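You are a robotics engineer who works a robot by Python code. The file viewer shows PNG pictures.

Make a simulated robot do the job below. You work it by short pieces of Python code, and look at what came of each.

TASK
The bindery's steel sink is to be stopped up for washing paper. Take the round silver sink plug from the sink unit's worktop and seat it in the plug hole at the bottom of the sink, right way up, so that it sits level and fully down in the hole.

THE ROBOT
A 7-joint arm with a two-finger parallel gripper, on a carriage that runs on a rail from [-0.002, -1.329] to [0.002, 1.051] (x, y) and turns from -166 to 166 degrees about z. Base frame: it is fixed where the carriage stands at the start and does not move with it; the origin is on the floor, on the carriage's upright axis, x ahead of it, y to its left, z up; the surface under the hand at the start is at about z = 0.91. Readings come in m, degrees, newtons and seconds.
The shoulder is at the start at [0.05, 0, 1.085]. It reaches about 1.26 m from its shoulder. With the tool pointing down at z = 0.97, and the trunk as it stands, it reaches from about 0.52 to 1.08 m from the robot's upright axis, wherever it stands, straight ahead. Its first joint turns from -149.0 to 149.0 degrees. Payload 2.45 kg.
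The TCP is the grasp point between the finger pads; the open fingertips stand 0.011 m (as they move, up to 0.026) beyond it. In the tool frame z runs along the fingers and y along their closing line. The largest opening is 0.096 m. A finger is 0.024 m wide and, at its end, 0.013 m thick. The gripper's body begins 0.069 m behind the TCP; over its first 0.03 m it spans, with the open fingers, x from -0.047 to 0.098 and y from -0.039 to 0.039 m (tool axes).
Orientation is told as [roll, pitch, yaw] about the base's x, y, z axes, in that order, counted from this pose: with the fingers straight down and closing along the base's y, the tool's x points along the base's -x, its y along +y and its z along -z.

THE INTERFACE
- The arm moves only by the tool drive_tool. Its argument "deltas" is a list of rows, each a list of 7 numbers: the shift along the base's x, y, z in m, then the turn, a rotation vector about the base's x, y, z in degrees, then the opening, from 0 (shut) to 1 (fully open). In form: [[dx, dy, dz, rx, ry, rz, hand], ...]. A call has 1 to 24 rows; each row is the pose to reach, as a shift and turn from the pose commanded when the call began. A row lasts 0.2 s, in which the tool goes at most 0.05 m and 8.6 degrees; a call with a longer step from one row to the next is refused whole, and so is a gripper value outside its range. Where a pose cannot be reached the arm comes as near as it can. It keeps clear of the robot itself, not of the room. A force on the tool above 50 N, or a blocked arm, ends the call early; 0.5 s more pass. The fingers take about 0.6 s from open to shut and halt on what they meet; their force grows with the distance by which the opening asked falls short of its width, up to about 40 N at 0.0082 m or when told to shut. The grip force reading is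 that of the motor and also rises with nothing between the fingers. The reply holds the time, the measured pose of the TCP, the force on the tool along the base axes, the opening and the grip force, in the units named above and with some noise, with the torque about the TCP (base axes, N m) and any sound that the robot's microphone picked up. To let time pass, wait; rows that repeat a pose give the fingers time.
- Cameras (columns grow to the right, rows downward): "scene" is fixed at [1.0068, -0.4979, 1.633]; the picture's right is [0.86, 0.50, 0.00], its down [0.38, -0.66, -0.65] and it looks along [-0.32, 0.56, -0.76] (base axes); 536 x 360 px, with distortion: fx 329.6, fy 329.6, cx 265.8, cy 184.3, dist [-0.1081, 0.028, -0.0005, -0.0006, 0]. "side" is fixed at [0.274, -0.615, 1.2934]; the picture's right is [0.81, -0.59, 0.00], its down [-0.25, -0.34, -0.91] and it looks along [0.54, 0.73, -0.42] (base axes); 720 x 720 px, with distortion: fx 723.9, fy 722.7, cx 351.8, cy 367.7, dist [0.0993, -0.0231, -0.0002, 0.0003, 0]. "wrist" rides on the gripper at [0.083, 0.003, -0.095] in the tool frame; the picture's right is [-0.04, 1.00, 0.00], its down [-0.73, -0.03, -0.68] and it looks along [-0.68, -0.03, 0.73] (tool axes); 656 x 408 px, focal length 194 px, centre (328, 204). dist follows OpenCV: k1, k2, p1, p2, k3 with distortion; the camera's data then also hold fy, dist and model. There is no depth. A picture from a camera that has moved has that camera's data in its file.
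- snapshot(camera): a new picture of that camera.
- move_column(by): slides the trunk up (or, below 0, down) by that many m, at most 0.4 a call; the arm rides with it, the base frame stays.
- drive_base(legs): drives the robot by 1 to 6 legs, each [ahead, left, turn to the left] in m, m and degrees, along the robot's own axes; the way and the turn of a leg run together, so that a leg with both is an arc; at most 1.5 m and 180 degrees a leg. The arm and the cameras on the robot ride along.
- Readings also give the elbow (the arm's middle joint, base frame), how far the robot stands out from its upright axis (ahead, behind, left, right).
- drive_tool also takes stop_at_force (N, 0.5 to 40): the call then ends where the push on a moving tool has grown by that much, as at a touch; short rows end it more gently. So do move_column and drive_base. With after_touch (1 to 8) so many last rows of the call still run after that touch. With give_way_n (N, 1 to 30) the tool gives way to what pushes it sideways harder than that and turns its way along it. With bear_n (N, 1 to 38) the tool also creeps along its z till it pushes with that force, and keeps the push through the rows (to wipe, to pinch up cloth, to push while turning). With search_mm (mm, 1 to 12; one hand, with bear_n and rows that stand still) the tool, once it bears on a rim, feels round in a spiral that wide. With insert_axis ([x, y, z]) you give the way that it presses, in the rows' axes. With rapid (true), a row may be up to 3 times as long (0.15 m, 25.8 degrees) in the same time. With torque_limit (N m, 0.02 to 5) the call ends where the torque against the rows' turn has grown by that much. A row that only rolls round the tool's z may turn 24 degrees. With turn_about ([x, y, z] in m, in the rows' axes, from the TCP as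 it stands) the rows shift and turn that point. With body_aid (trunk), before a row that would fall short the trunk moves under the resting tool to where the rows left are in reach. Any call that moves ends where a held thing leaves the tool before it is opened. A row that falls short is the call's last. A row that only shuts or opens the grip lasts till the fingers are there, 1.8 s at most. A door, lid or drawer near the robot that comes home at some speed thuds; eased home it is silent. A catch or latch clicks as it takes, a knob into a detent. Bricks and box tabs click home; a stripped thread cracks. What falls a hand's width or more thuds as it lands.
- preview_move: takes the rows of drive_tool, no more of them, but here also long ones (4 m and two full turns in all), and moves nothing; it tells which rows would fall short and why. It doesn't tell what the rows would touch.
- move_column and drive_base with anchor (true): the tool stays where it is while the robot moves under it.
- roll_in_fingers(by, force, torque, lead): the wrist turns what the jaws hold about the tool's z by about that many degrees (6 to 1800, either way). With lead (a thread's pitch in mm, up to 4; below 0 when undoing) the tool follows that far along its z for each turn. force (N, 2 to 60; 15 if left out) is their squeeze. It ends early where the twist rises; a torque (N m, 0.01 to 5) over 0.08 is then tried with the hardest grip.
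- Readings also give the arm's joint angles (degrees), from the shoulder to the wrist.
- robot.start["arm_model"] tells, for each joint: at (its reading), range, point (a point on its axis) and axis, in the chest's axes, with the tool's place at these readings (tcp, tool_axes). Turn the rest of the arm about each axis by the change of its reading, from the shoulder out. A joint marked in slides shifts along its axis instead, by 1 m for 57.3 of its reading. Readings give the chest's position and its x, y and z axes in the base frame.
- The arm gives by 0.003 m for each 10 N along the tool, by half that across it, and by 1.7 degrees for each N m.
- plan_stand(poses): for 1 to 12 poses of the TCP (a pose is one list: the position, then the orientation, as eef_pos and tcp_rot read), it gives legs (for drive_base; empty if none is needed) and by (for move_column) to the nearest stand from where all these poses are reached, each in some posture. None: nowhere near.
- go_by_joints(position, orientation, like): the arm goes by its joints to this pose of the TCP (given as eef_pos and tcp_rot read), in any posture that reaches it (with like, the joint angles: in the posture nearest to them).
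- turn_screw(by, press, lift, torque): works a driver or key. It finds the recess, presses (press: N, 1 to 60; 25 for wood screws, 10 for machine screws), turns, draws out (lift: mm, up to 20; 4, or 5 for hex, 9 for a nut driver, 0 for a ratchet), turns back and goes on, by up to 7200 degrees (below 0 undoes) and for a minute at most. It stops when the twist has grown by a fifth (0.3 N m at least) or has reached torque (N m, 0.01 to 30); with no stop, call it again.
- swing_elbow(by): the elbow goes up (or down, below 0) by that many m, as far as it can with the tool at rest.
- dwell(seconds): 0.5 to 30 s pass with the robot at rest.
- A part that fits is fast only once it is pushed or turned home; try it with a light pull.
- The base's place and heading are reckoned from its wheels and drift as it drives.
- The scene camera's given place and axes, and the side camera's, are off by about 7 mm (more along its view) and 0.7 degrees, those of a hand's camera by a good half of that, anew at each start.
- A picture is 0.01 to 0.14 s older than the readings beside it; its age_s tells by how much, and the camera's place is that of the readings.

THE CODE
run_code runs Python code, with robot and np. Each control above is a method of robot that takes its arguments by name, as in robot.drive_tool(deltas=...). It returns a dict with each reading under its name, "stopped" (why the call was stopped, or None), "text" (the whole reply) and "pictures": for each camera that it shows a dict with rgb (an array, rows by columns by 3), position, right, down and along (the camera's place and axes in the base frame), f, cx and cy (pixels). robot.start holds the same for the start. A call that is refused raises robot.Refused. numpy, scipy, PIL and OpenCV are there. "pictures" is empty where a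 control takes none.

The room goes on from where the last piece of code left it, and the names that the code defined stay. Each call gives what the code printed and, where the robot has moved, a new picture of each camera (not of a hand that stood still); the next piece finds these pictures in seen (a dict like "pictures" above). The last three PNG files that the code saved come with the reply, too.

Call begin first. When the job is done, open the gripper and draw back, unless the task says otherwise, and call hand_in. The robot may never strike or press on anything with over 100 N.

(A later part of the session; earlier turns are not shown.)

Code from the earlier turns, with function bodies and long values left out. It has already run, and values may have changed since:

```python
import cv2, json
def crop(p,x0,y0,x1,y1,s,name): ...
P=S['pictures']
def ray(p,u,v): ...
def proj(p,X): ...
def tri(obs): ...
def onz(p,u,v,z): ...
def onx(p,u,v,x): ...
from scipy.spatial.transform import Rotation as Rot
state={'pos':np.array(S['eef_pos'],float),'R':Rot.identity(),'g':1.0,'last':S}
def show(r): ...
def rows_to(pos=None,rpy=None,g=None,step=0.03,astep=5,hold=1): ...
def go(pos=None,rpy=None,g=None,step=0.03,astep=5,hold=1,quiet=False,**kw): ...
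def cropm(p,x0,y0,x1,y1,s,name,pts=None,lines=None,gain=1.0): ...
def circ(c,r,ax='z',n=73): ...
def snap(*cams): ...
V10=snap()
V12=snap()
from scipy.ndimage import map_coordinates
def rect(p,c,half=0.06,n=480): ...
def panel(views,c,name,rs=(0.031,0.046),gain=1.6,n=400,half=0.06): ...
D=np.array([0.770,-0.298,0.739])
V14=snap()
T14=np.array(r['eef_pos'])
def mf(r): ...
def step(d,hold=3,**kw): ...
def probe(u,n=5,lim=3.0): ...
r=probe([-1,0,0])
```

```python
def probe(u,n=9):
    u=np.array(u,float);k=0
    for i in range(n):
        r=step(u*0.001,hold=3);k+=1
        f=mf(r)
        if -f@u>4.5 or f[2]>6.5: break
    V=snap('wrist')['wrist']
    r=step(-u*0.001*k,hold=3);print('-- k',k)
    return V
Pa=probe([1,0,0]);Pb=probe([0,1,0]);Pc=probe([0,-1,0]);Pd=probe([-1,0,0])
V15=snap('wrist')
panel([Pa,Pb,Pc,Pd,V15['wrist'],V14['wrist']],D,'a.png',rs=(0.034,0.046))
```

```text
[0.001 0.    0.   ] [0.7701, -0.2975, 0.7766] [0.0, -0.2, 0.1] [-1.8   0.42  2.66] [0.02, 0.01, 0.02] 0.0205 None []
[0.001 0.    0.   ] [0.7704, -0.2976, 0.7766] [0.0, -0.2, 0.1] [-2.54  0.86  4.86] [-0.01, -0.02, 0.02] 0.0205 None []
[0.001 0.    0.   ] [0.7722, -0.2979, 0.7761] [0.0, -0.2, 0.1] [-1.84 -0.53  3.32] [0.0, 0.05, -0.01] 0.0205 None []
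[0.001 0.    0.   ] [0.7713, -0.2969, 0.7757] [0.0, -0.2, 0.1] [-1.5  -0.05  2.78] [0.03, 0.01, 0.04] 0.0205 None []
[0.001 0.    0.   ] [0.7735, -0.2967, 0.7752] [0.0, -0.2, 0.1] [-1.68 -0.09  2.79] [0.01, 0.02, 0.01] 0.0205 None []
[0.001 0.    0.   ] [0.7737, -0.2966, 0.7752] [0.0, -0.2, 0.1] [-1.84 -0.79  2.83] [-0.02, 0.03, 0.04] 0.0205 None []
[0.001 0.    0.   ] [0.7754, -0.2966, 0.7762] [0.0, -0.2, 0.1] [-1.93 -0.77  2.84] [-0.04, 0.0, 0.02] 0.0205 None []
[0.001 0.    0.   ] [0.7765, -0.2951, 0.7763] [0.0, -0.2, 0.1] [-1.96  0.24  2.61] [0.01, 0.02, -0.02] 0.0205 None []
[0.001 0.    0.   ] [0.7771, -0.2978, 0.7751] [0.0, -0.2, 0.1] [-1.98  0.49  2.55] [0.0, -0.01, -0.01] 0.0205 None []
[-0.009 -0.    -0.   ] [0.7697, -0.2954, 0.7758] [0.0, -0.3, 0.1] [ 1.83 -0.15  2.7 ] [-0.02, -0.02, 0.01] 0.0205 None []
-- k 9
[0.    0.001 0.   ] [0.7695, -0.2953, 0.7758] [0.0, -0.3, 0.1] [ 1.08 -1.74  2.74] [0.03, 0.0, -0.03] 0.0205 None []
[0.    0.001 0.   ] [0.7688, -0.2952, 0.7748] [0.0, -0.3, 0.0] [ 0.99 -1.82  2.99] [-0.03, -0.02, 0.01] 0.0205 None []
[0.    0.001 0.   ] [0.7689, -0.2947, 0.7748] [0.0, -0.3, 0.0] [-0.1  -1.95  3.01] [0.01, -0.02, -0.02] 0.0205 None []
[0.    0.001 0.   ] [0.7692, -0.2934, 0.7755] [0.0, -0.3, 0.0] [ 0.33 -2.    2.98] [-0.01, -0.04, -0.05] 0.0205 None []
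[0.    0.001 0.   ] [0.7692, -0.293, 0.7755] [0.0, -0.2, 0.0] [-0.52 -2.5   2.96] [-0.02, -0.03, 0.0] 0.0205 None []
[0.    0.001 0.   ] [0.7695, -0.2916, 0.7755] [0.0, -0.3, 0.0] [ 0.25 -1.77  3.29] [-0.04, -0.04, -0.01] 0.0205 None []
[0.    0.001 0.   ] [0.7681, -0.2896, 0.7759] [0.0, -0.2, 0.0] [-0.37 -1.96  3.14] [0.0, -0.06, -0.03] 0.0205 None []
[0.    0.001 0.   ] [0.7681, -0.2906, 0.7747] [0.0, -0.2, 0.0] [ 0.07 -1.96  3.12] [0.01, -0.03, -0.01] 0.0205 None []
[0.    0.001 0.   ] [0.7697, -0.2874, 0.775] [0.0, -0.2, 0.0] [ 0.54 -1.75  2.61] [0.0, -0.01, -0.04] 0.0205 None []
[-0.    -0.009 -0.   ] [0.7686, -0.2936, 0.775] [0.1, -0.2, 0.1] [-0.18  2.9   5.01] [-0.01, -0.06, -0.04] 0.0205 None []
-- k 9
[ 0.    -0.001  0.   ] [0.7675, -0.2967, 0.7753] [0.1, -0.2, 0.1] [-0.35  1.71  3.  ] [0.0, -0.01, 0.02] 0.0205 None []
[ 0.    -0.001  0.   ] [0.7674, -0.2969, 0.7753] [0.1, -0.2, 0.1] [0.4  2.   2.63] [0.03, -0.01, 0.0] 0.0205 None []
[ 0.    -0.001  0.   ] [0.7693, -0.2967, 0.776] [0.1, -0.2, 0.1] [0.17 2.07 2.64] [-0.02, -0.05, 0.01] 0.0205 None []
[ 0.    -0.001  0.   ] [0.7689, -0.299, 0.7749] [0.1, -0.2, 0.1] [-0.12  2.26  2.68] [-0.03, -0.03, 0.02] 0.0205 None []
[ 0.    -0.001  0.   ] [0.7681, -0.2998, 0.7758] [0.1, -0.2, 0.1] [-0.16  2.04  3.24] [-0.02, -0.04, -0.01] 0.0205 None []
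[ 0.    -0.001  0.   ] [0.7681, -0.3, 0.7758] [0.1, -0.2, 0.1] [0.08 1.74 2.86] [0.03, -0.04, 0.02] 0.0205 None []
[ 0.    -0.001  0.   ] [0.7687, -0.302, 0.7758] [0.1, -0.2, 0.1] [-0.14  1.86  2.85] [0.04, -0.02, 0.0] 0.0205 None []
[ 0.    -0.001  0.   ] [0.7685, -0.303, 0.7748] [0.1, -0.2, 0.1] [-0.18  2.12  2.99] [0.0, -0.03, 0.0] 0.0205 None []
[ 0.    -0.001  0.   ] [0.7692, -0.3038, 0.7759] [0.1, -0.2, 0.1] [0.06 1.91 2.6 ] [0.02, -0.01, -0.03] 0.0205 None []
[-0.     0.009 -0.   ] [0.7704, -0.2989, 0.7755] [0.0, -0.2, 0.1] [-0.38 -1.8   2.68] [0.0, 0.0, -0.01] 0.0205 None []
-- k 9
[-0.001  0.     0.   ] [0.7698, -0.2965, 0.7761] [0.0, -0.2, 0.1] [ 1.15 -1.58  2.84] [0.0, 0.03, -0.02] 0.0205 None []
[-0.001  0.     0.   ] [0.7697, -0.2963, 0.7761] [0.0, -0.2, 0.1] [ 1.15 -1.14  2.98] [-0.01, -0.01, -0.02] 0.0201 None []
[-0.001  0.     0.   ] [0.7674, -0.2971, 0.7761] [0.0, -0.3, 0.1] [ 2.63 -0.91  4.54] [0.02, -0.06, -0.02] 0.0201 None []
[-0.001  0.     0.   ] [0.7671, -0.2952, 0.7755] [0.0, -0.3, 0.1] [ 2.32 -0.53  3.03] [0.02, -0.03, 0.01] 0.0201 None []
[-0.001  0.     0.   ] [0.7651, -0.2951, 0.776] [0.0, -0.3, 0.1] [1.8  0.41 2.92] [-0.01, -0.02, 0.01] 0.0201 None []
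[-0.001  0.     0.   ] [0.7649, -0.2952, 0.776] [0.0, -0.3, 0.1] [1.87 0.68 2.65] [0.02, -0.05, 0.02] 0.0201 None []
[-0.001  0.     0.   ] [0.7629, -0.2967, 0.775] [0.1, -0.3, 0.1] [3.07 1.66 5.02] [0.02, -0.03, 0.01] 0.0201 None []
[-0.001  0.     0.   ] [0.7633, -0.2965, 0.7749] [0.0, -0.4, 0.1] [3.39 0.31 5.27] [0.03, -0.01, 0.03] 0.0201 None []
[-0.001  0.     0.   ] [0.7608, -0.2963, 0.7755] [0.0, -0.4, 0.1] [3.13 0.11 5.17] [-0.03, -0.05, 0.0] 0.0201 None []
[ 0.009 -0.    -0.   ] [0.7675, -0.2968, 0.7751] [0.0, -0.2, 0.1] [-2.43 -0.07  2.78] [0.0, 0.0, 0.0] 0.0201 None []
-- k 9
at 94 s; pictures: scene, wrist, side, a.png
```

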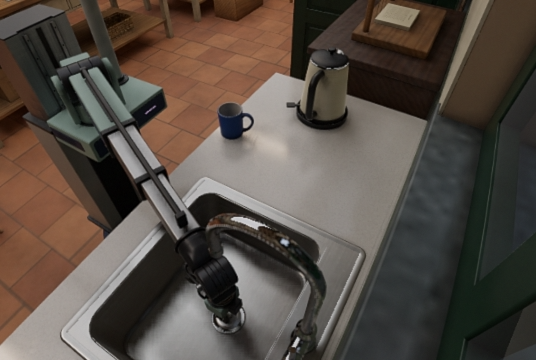

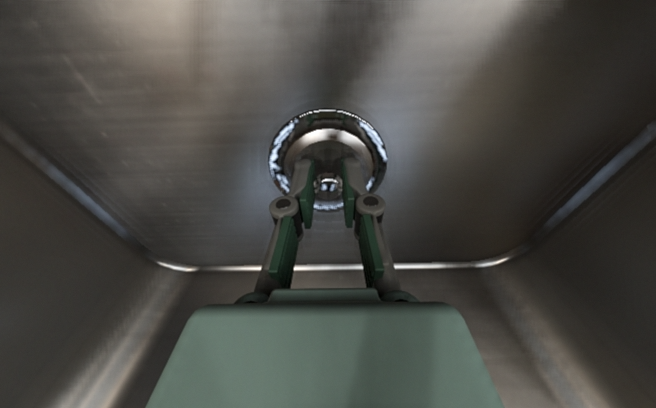

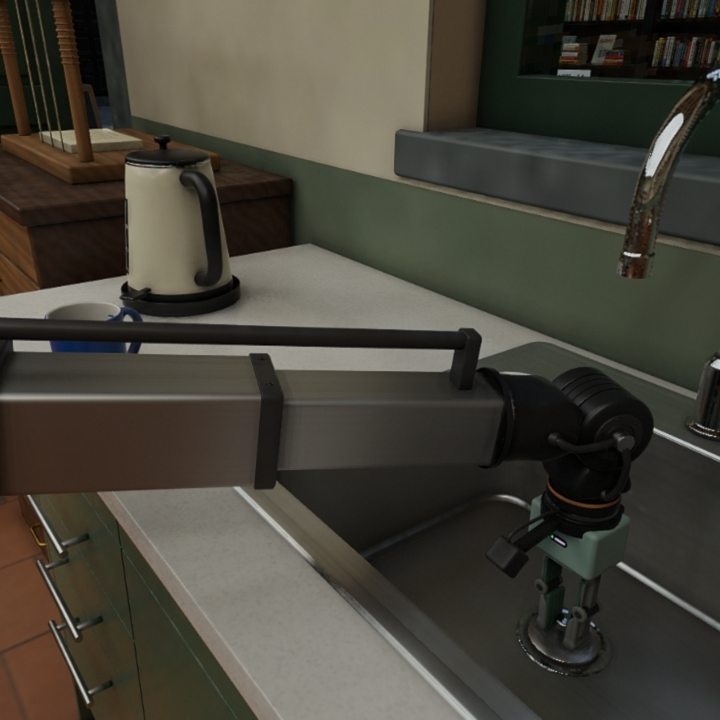

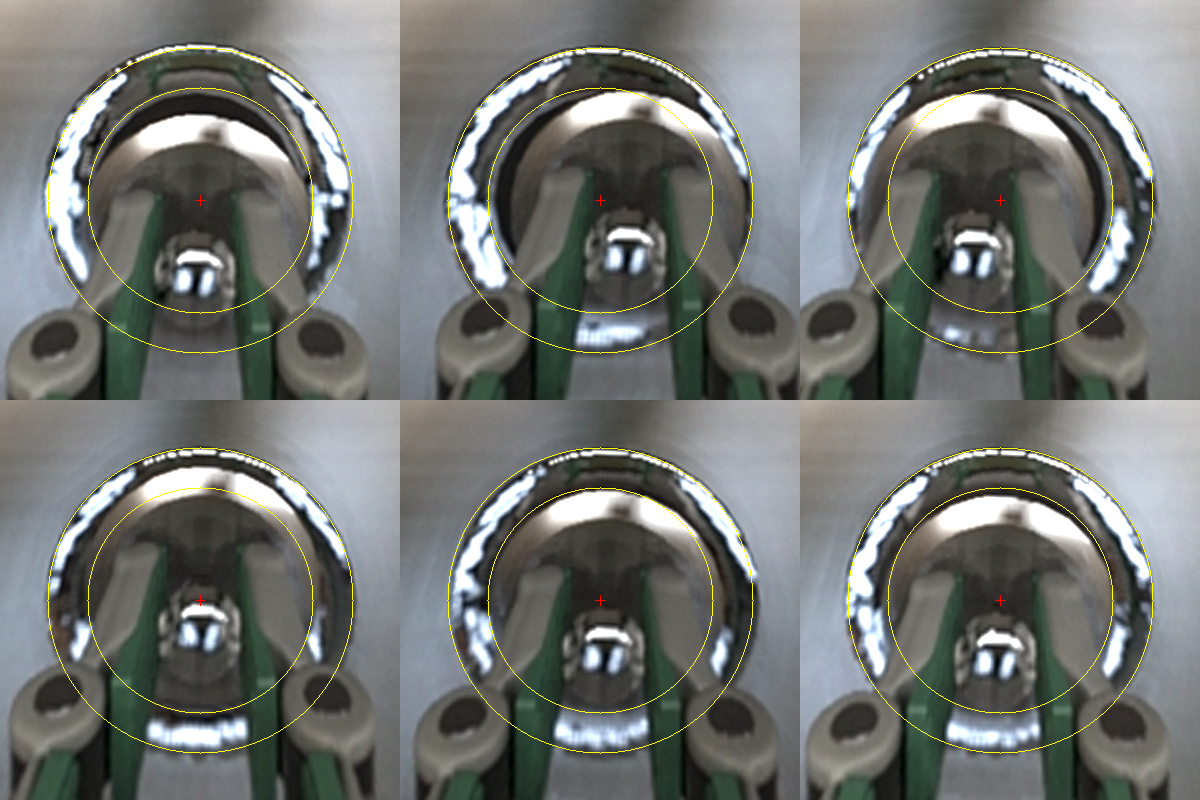

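```python
V16=snap()
def gray(p): return cv2.cvtColor(np.asarray(p['rgb'],np.uint8),cv2.COLOR_RGB2GRAY).astype(np.float32)
def shift(pa,pb,box,mode=cv2.MOTION_TRANSLATION):
    x0,y0,x1,y1=box
    a=gray(pa)[y0:y1,x0:x1];b=gray(pb)
    Wm=np.array([[1,0,x0],[0,1,y0]],np.float32)
    cc,Wm=cv2.findTransformECC(a,b,Wm,mode,(3,200,1e-7),None,3)
    return round(cc,4),(Wm[:,2]-[x0,y0]).round(2)
print('side body',shift(V14['side'],V16['side'],(540,528,628,572)))
print('side fingers',shift(V14['side'],V16['side'],(536,575,604,625)))
print('scene',shift(V14['scene'],V16['scene'],(208,290,246,316)))
X=T14+[0,0,0.0]
for c in ('side','scene'):
    print(c,[(proj(V14[c],X+0.001*e)-proj(V14[c],X)).round(2).tolist() for e in np.eye(3)])
print('wrist top edge',shift(V14['wrist'],V16['wrist'],(300,98,360,116)))
print('wrist left',shift(V14['wrist'],V16['wrist'],(260,140,276,175)))
print('wrist right',shift(V14['wrist'],V16['wrist'],(381,140,397,175)))
print('wrist floor corner L',shift(V14['wrist'],V16['wrist'],(140,250,215,280)))
print('wrist floor corner R',shift(V14['wrist'],V16['wrist'],(450,245,525,280)))
print('plug in hand',shift(V14['wrist'],V16['wrist'],(305,125,355,148)))
for q in ([-0.046,0,0],[0,-0.046,0],[0,0.046,0]):
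    X=D+q
    print(q,[(proj(V14['wrist'],X-0.001*e)-proj(V14['wrist'],X)).round(2).tolist() for e in np.eye(3)])
cropm(P['side'],505,595,625,690,8,'a.png',gain=3)
cropm(V12['wrist'],260,30,400,150,7,'b.png',gain=1.8)
```

```text
side body (0.9801, array([-1.54,  0.13]))
side fingers (0.9703, array([-1.8 ,  0.11]))
scene (0.9973, array([-0.41, -0.6 ]))
side [[[0.67, -0.44]], [[-0.85, -0.62]], [[0.12, -0.8]]]
scene [[[0.32, 0.19]], [[0.22, -0.32]], [[-0.04, -0.13]]]
Traceback (most recent call last):
  File "code21", line 16, in <module>
    print('wrist top edge',shift(V14['wrist'],V16['wrist'],(300,98,360,116)))
                           ~~~~~^^^^^^^^^^^^^^^^^^^^^^^^^^^^^^^^^^^^^^^^^^^^
  File "code21", line 8, in shift
    cc,Wm=cv2.findTransformECC(a,b,Wm,mode,(3,200,1e-7),None,3)
          ~~~~~~~~~~~~~~~~~~~~^^^^^^^^^^^^^^^^^^^^^^^^^^^^^^^^^
cv2.error: OpenCV(4.12.0) /io/opencv/modules/video/src/ecc.cpp:589: error: (-7:Iterations do not converge) The algorithm stopped before its convergence. The correlation is going to be minimized. Images may be uncorrelated or non-overlapped in function 'findTransformECC'
at 94 s; pictures: none, as the robot has not moved
```

```python
cropm(V10['side'],505,595,625,690,8,'a.png',gain=3)
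cropm(V12['wrist'],260,30,400,150,7,'b.png',gain=1.8)
cropm(V16['side'],505,595,625,690,8,'c.png',gain=3)
```

```text
at 94 s; pictures: a.png, b.png, c.png
```

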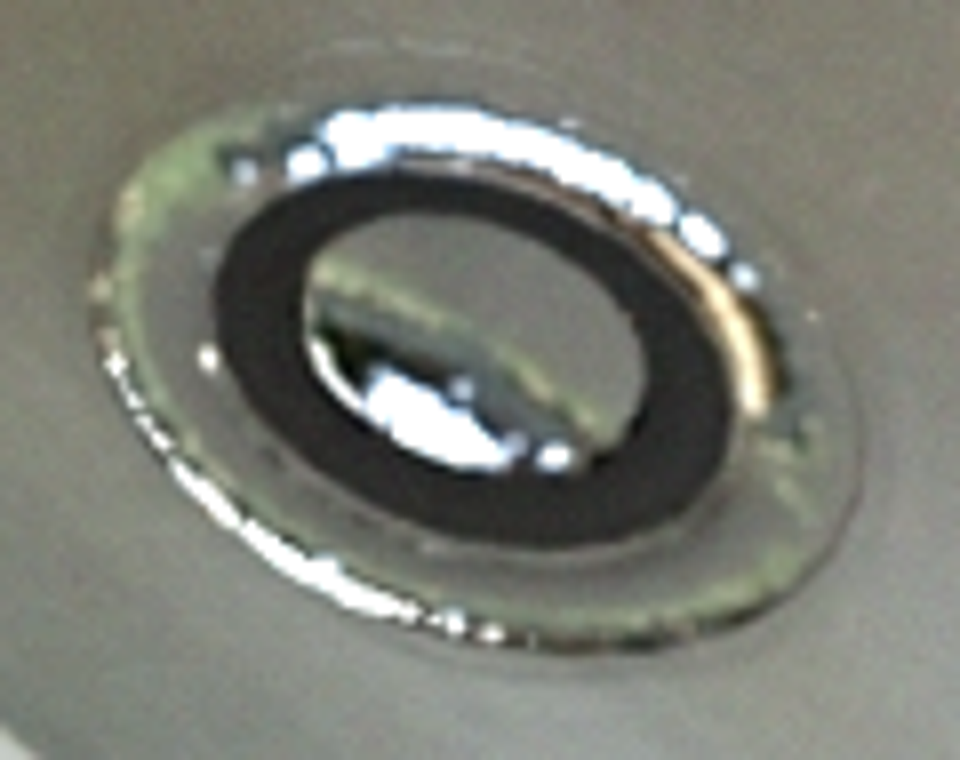

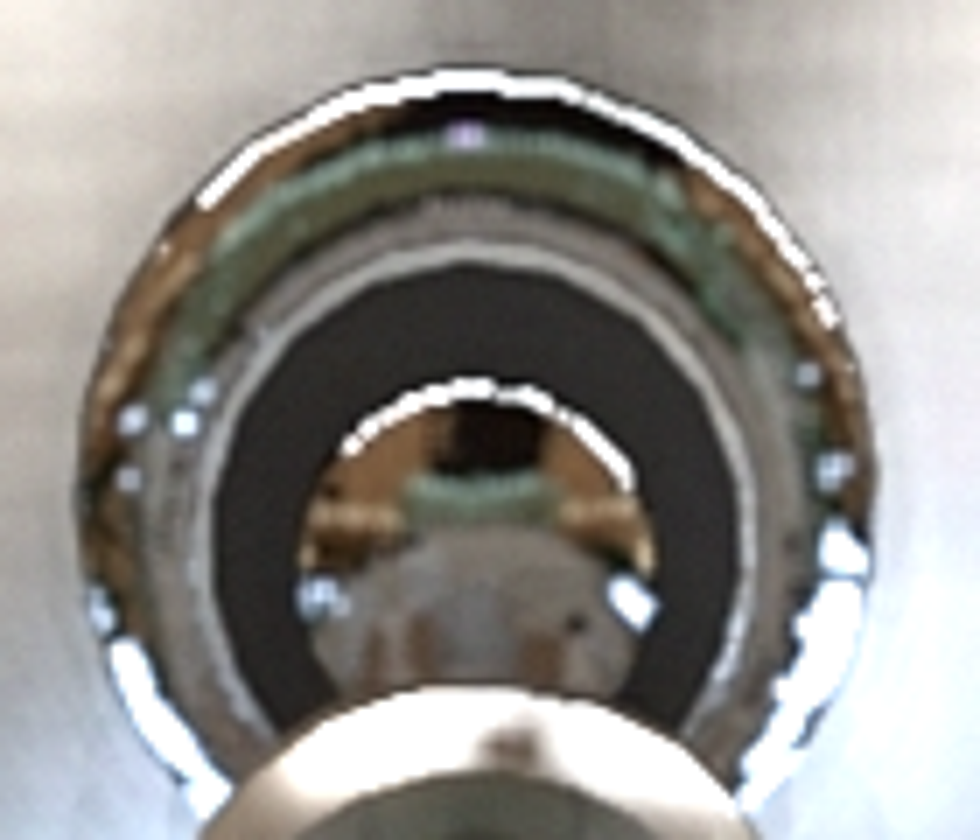

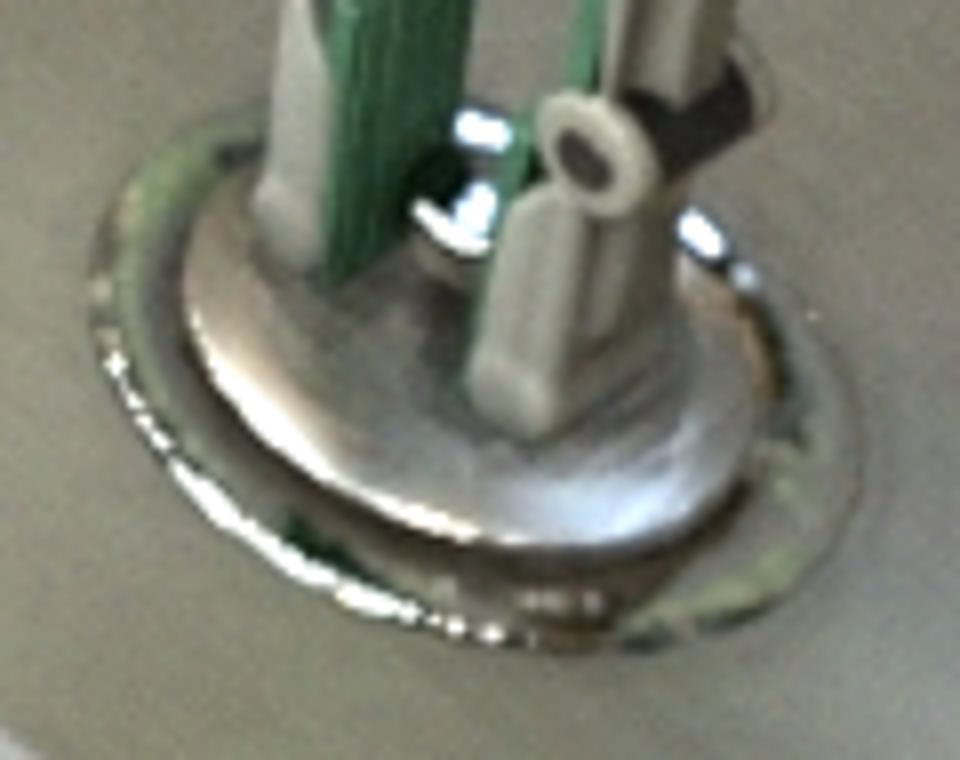

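```python
r=robot.drive_tool(deltas=[[0,0,0,0,0,0,0.0]]*4,bear_n=10,search_mm=3)
print(r['text'])
V17=snap()
panel([V17['wrist'],V17['side'],V17['scene']],D,'a.png',rs=(0.034,0.046))
print('side body',shift(V14['side'],V17['side'],(540,528,628,572)))
print('scene',shift(V14['scene'],V17['scene'],(208,290,246,316)))
```

```text
t: 111.1
eef_pos: [0.7682, -0.299, 0.7745]
tcp_rot: [0.0, -0.3, 1.0]
force: [3.5, 2.7, 7.7]
mean force: [-0.1, 0.06, 7.42]
wrist_torque: [-0.01, 0.03, -0.05]
gripper_width: 0.0196
finger_force: 39.6
joint angles: [22.7, 83.1, 9.4, 9.2, 0.1, -82.9, -23.7]
elbow: [0.6767, -0.2627, 1.001]
joints allow a turn about the tool's z of: [190.0, -150.0]
the tool went since the first touch: [0.0007, -0.0038, -0.0003]
trunk travel left (down, up): [-0.59, 0.12]
robot x, y, heading: [0.0008, -0.0005, -0.1]
stands out: [0.816, 0.267, 1.261, 1.539]
chest position: [0.0004, -0.0002, 1.0838]
chest axes: [[1.0, -0.0001, 0.0003], [0.0001, 1.0, -0.0003], [-0.0003, 0.0003, 1.0]]
side body (0.9702, array([2.53, 2.74]))
scene (0.9882, array([-0.9 ,  0.61]))
at 111 s; pictures: scene, wrist, side, a.png
```

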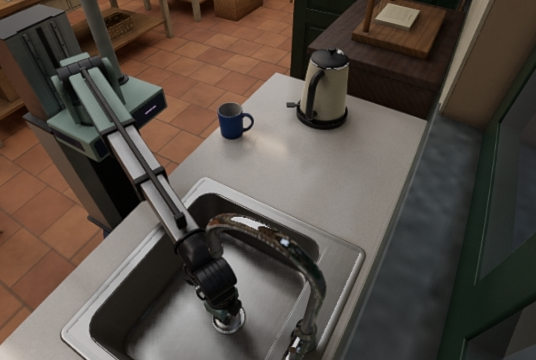

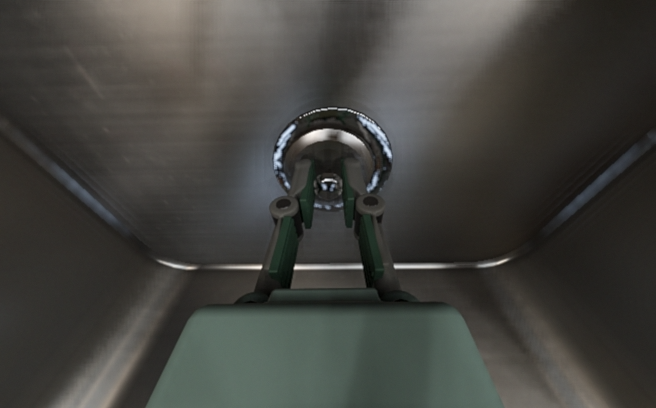

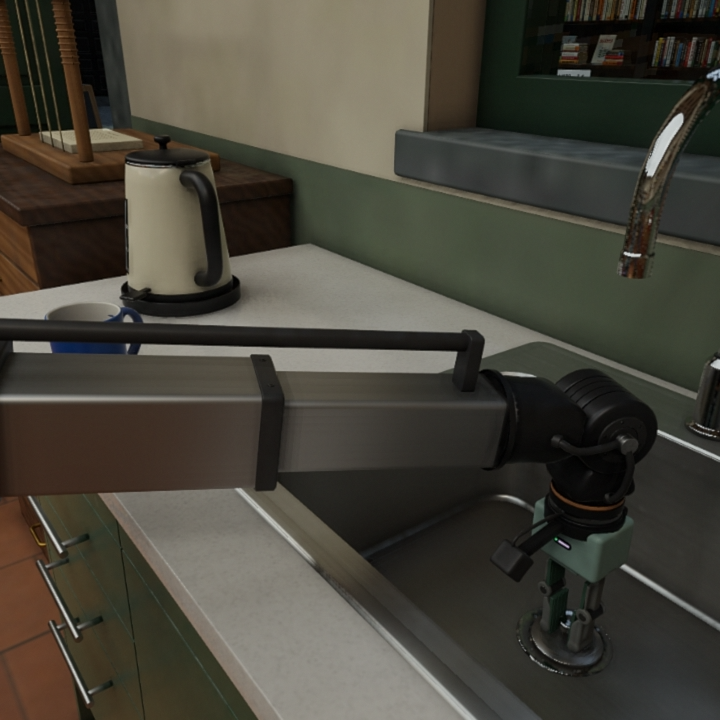

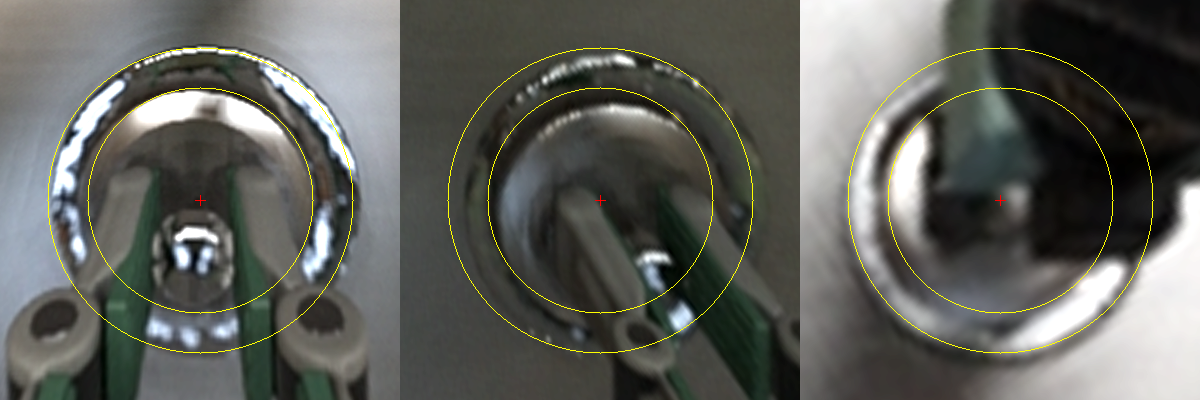

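```python
r=step([0,0,0.006],hold=4)
r=robot.drive_tool(deltas=[[0.0008,0.003,0,0,0,-0.9,0.0]]*5);print(r['eef_pos'],r['tcp_rot'],mf(r))
r=robot.drive_tool(deltas=[[0,0,-0.0007*(i+1),0,0,0,0.0] for i in range(12)],stop_at_force=2.5);print(r['text'])
r=robot.dwell(seconds=0.6);print(mf(r))
V18=snap();T18=np.array(r['eef_pos'])
def edgefit(p,c,r0,angs,w=0.003):
    # darkest thin line near radius r0 in the plane z=c[2]
    g=gray(p);pts=[]
    rs=np.linspace(r0-w,r0+w,61)
    for a in np.radians(angs):
        Q=np.array(c)+np.outer(rs,[np.cos(a),np.sin(a),0]);uv=proj(p,Q)
        v=map_coordinates(g,[uv[:,1],uv[:,0]],order=3)
        pts.append(Q[np.argmin(v)][:2])
    pts=np.array(pts)
    from scipy.optimize import least_squares
    s=least_squares(lambda q:np.hypot(pts[:,0]-q[0],pts[:,1]-q[1])-q[2],[c[0],c[1],r0],loss='cauchy',f_scale=0.0004)
    return s.x.round(4)
cropm(V18['wrist'],255,100,405,230,6,'b.png',gain=1.5)
cropm(V18['side'],505,595,625,690,8,'c.png',gain=3)
panel([V18['wrist'],V18['side'],V18['scene']],D,'a.png',rs=(0.034,0.046))
```

```text
[0.    0.    0.006] [0.7679, -0.3004, 0.7767] [-0.1, -0.2, 0.1] [ 0.02 -0.06 -0.28] [-0.01, 0.0, 0.0] 0.0196 None []
[0.7684, -0.2978, 0.7779] [-0.1, -0.1, -0.9] [-0.15 -0.23 -0.37]
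t: 115.3
eef_pos: [0.7684, -0.2983, 0.7753]
tcp_rot: [-0.1, -0.1, -0.9]
force: [0.0, 0.5, 0.2]
wrist_torque: [0.0, 0.0, 0.04]
gripper_width: 0.0196
finger_force: 40.0
joint angles: [22.5, 83.1, 9.3, 9.2, 0.0, -83.0, -21.5]
elbow: [0.6782, -0.2616, 1.005]
joints allow a turn about the tool's z of: [190.0, -150.0]
trunk travel left (down, up): [-0.59, 0.12]
robot x, y, heading: [0.0008, -0.0005, -0.1]
stands out: [0.817, 0.267, 1.261, 1.539]
chest position: [0.0007, -0.0005, 1.0838]
chest axes: [[1.0, 0.0, 0.0], [0.0, 1.0, 0.0], [0.0, 0.0, 1.0]]
stopped in row 8: the force on the tool changed by as much as was asked; the commanded pose now lies on the row's line, as far along as the tool got
[-0.02 -0.07  0.6 ]
at 116 s; pictures: scene, wrist, side, b.png, c.png, a.png
```

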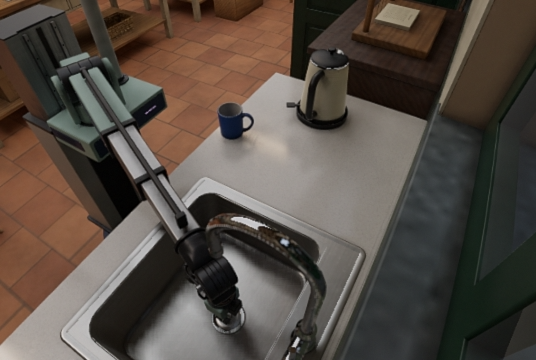

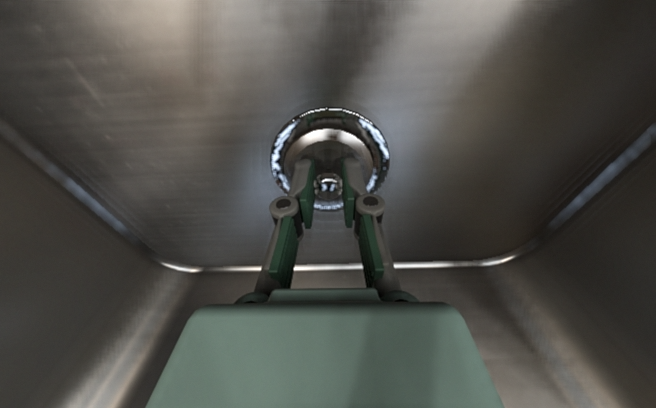

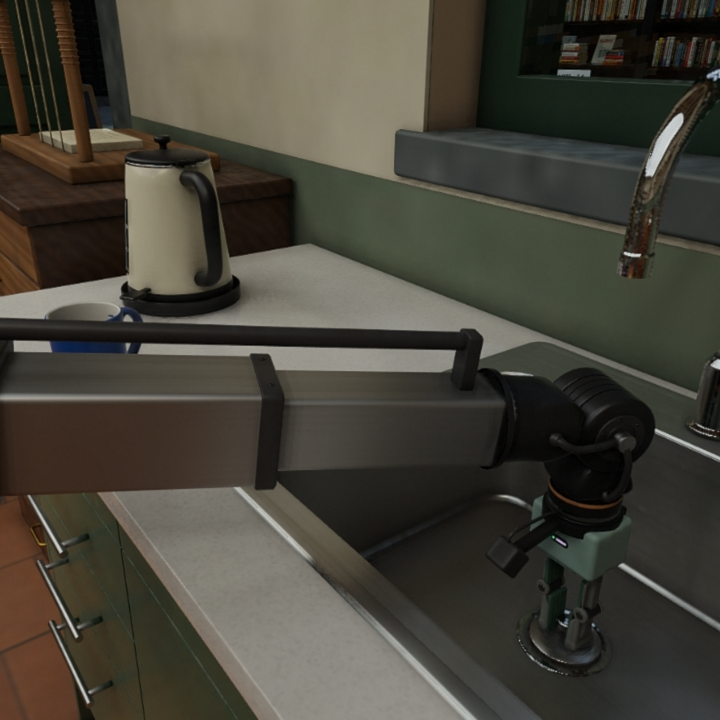

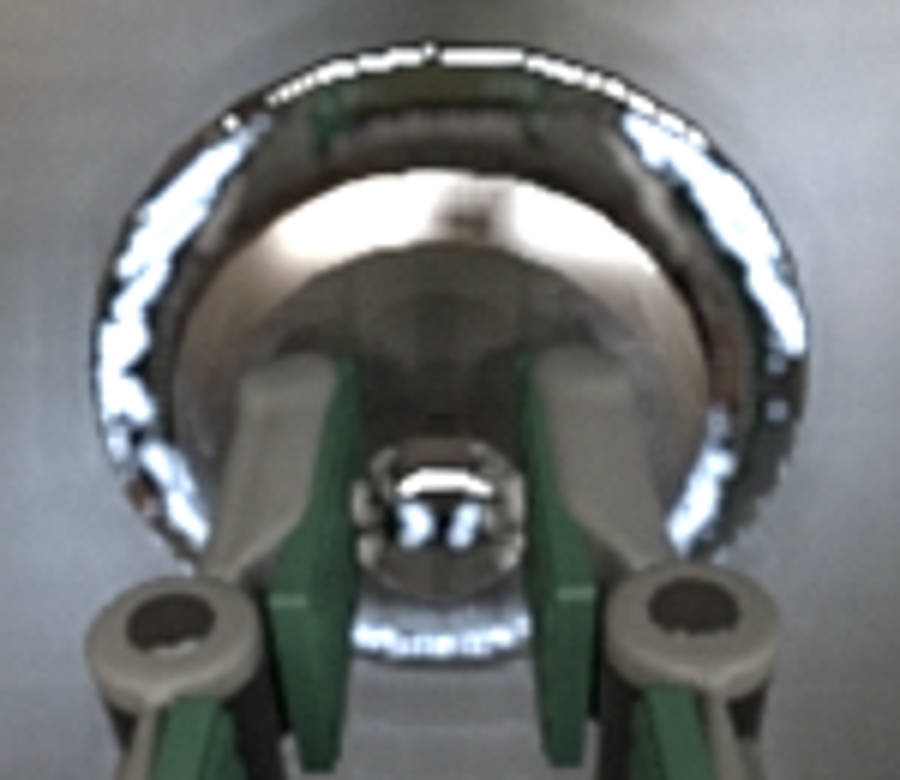

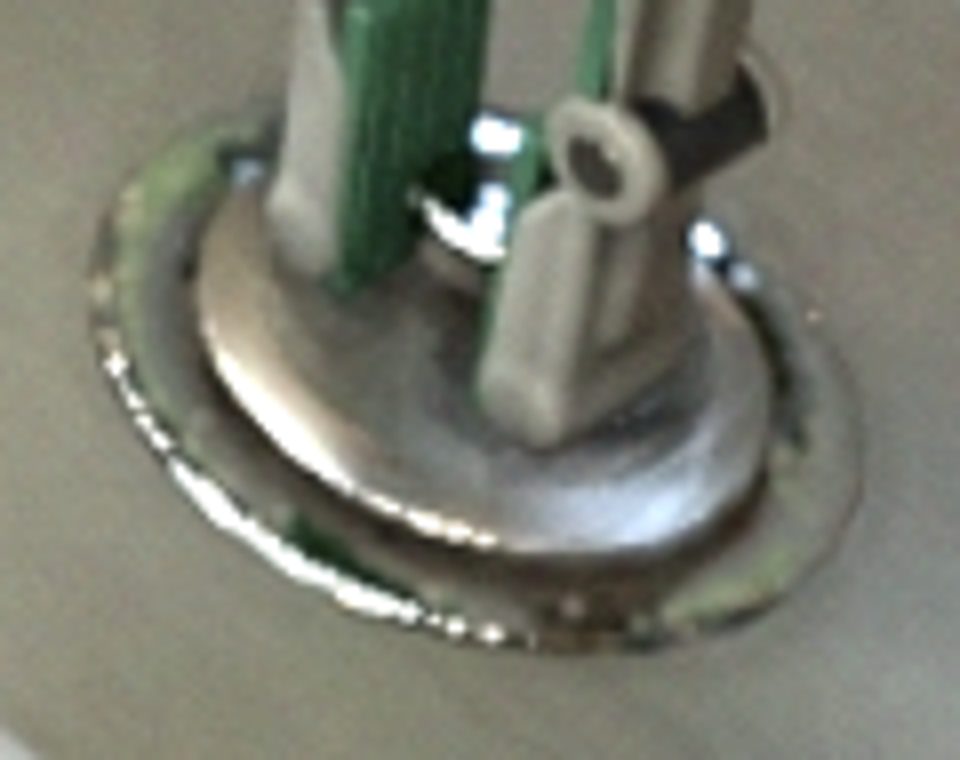

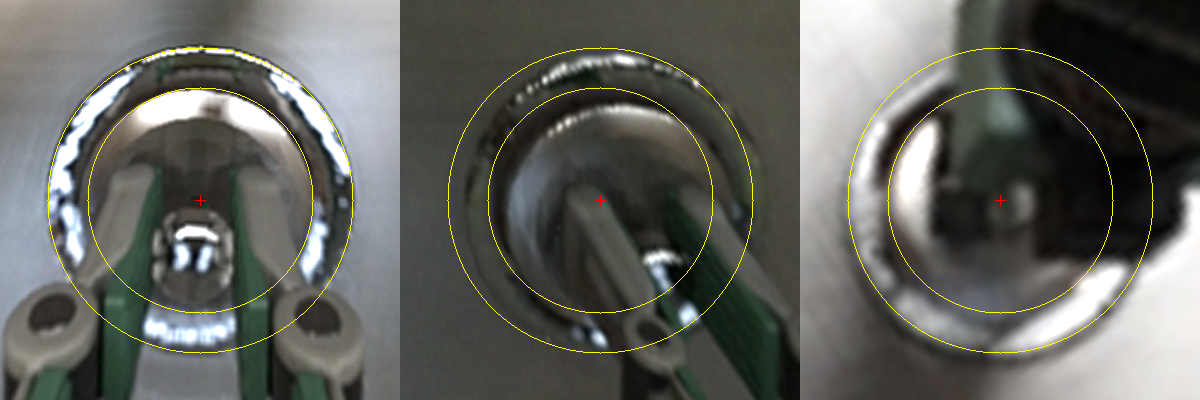

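```python
r=step([0,0,0.002],hold=3)
r=step([0.0007,0.001,0],hold=4)
r=robot.drive_tool(deltas=[[0,0,-0.0006*(i+1),0,0,0,0.0] for i in range(10)],stop_at_force=2.5);print(r['eef_pos'],r['stopped'])
r=robot.dwell(seconds=0.6);print(mf(r))
V19=snap('wrist')
rows=[[0,0,0,0,0,0,g] for g in (0.12,0.17,0.22,0.26,0.30,0.35,0.42,0.42,0.42)]
r=robot.drive_tool(deltas=rows);print(r['eef_pos'],mf(r),r['gripper_width'],r['stopped'])
state.update(pos=np.array(r['eef_pos']),R=Rot.from_euler('xyz',[0,0,-0.9],degrees=True),g=0.42)
r=go(state['pos']+[0,0,0.036],step=0.006,hold=2,stop_at_force=5)
V20=snap()
cropm(V19['wrist'],255,100,405,230,6,'a.png',gain=1.5)
cropm(V20['wrist'],255,70,405,200,6,'b.png',gain=1.5)
cropm(V20['side'],505,585,625,690,8,'c.png',gain=3)
```

```text
[0.    0.    0.002] [0.7683, -0.2981, 0.7766] [-0.1, -0.1, -0.9] [-0.06  0.09 -0.38] [0.02, 0.01, 0.03] 0.0196 None []
[0.0007 0.001  0.    ] [0.7692, -0.2966, 0.7757] [-0.1, -0.1, -0.9] [ 0.02  0.23 -0.28] [-0.01, 0.0, 0.02] 0.0196 None []
[0.7687, -0.2979, 0.7743] stopped in row 7: the force on the tool changed by as much as was asked; the commanded pose now lies on the row's line, as far along as the tool got
[ 0.02 -0.06  0.25]
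[0.7687, -0.2978, 0.7744] [-0.06 -0.12  0.24] 0.0407 None
{'stopped': None, 't': 125.0, 'eef_pos': [0.7695, -0.298, 0.8106], 'tcp_rot': [-0.1, -0.1, -1.0], 'force': [-0.9, 0.3, 0.4], 'wrist_torque': [0.04, -0.01, -0.01], 'gripper_width': 0.0407, 'finger_force': 0.0, 'joint angles': [22.4, 85.8, 9.3, 9.1, 0.0, -85.6, -21.5], 'chest position': [0.0007, -0.0005, 1.0838]}
at 125 s; pictures: scene, wrist, side, a.png, b.png, c.png
```

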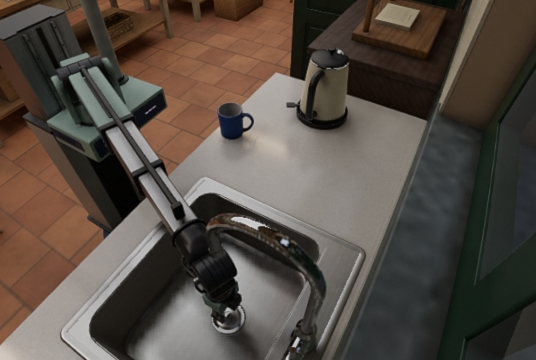

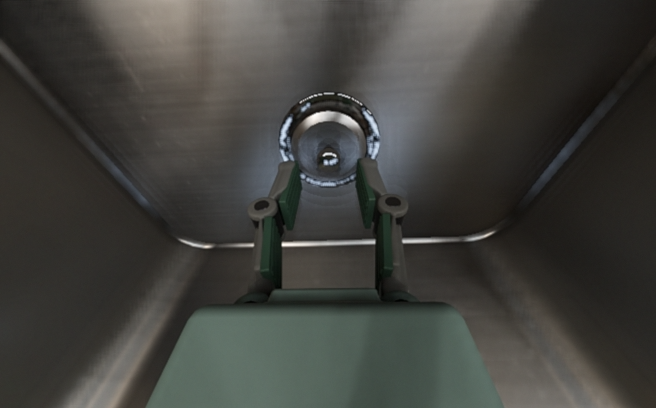

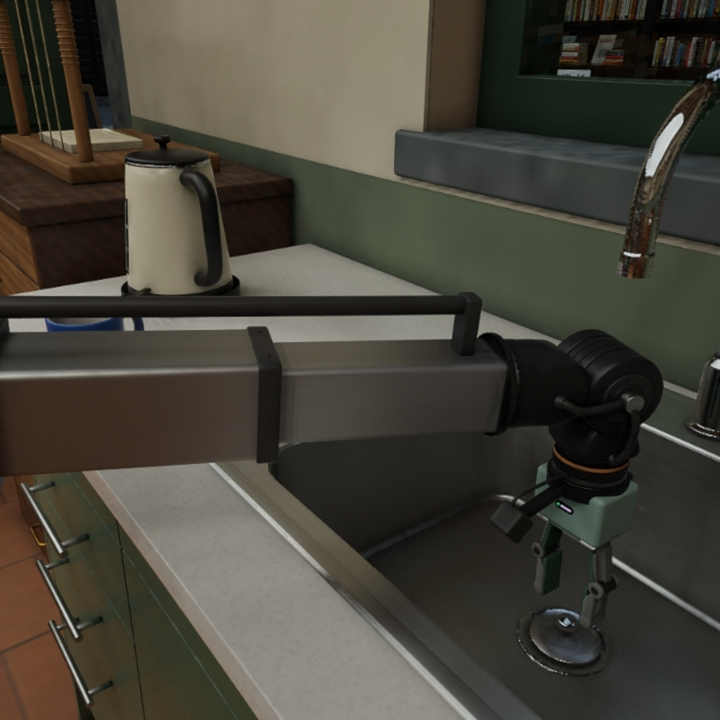

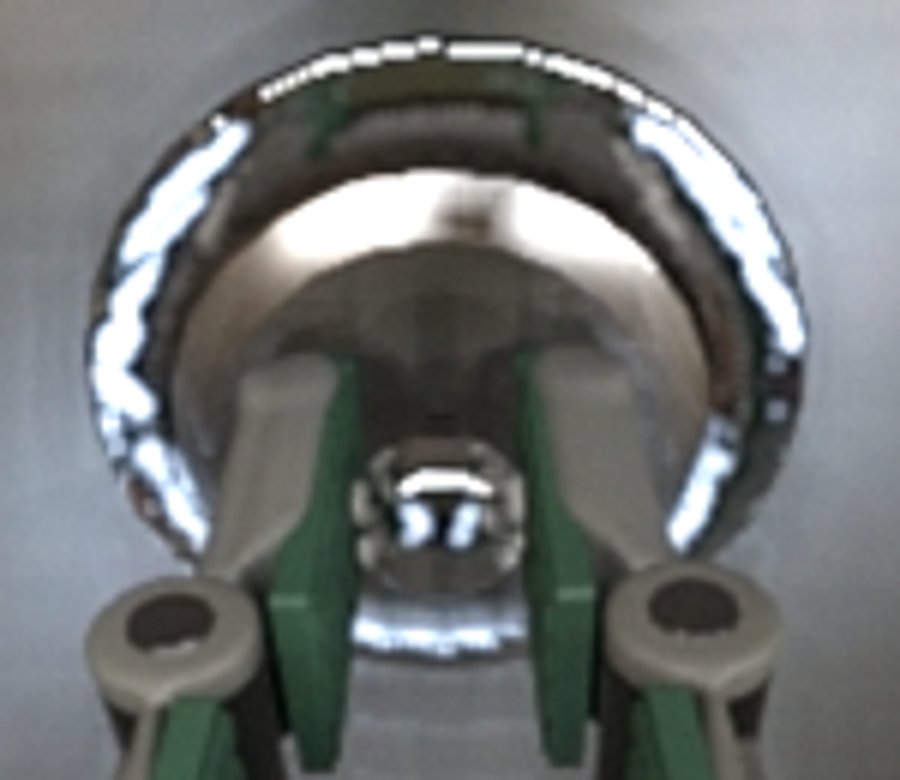

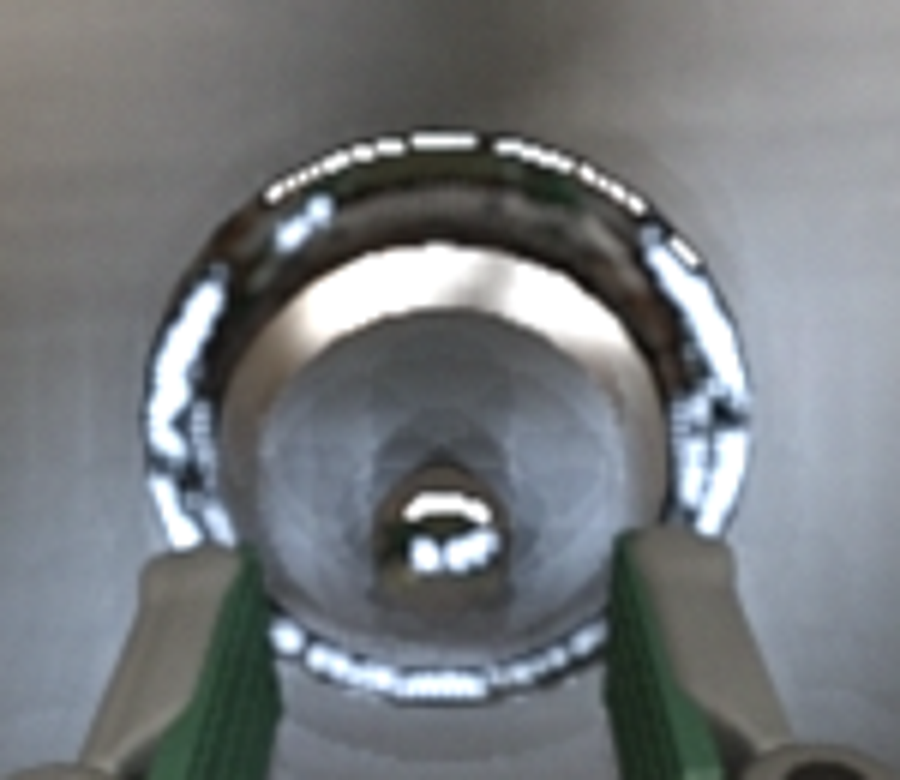

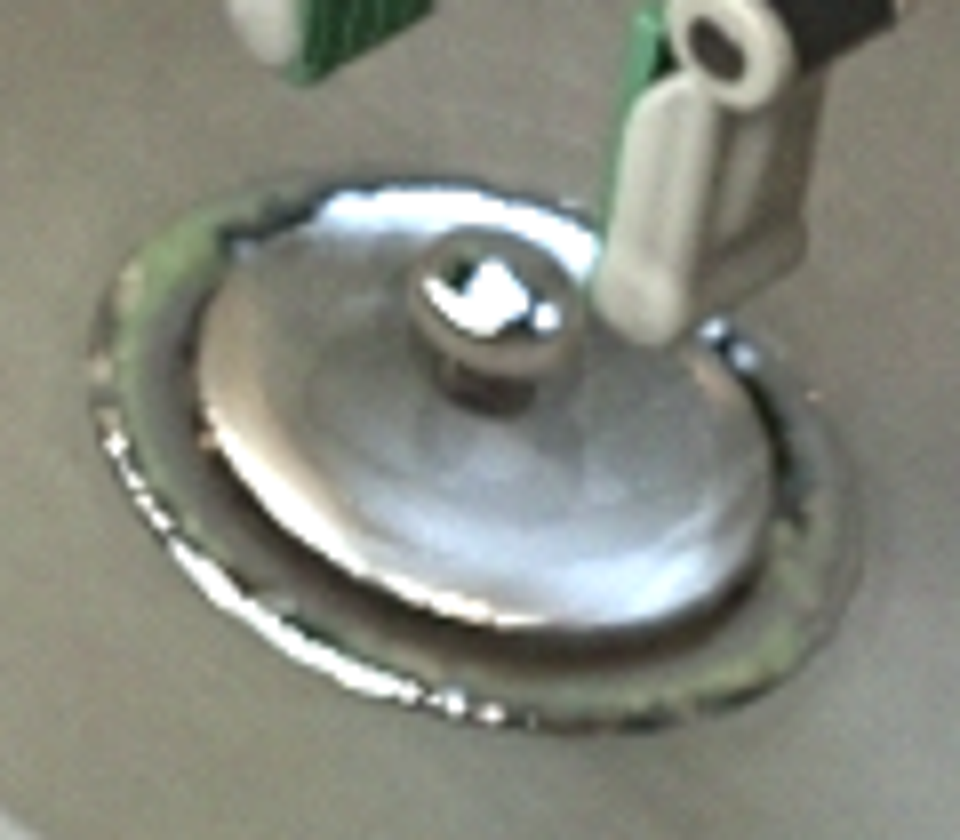

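```python
r=go([0.735,-0.18,0.82],step=0.01,hold=2,stop_at_force=6)
V21=snap('wrist')
if not r['stopped']:
    r=go([0.735,-0.17,1.02],rpy=[0,0,0],step=0.02,hold=1)
if not r['stopped']:
    r=go([0.64,-0.06,1.12],g=1.0,step=0.02,hold=3)
robot.dwell(seconds=3)
V22=snap()
print('plug shift since release',shift(V20['side'],V22['side'],(535,632,600,668)))
print('knob',tri([(V22['side'],505+493/8-.5,585+298/8-.5),(V20['wrist'],255+441/6-.5,70+540/6-.5)]))
panel([V21['wrist'],V22['side'],V22['scene']],D+[0,0,0.002],'a.png',rs=(0.034,0.046),gain=1.4)
cropm(V22['side'],505,585,625,690,8,'b.png',gain=2.5)
for n,b in (('mug',(40,295,150,405)),('kettle',(115,130,245,320)),('tap',(610,100,715,285))):
    print(n,shift(P['side'],V22['side'],b))
```

```text
{'stopped': None, 't': 130.5, 'eef_pos': [0.7357, -0.1784, 0.8204], 'tcp_rot': [-0.1, -0.1, -1.0], 'force': [-0.9, 0.7, 0.4], 'wrist_torque': [0.0, 0.02, -0.01], 'gripper_width': 0.0407, 'finger_force': 0.0, 'joint angles': [14.6, 86.0, 7.2, 7.0, -0.1, -85.9, -13.6], 'chest position': [0.0007, -0.0005, 1.0838]}
{'stopped': None, 't': 133.2, 'eef_pos': [0.7342, -0.1692, 1.0204], 'tcp_rot': [-0.1, -0.3, 0.0], 'force': [-0.3, -0.3, 0.4], 'wrist_torque': [0.0, 0.01, 0.01], 'gripper_width': 0.0407, 'finger_force': 0.1, 'joint angles': [13.8, 102.2, 7.5, 7.4, -0.1, -102.0, -13.9], 'chest position': [0.0007, -0.0005, 1.0838]}
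{'stopped': None, 't': 135.7, 'eef_pos': [0.6412, -0.0593, 1.1218], 'tcp_rot': [-0.2, -0.3, 0.0], 'force': [-0.5, 0.4, -0.5], 'wrist_torque': [-0.02, 0.0, 0.0], 'gripper_width': 0.0957, 'finger_force': 0.1, 'joint angles': [5.7, 113.1, 5.4, 5.2, -0.2, -112.9, -5.9], 'chest position': [0.0007, -0.0005, 1.0838]}
plug shift since release (0.9402, array([ 0.08, -0.04]))
knob (array([ 0.7656, -0.2979,  0.7681]), [0.0, 0.0])
mug (0.9922, array([0.07, 0.11]))
kettle (0.9872, array([0.06, 0.02]))
tap (0.9939, array([ 0.16, -0.05]))
at 139 s; pictures: scene, wrist, side, a.png, b.png
```

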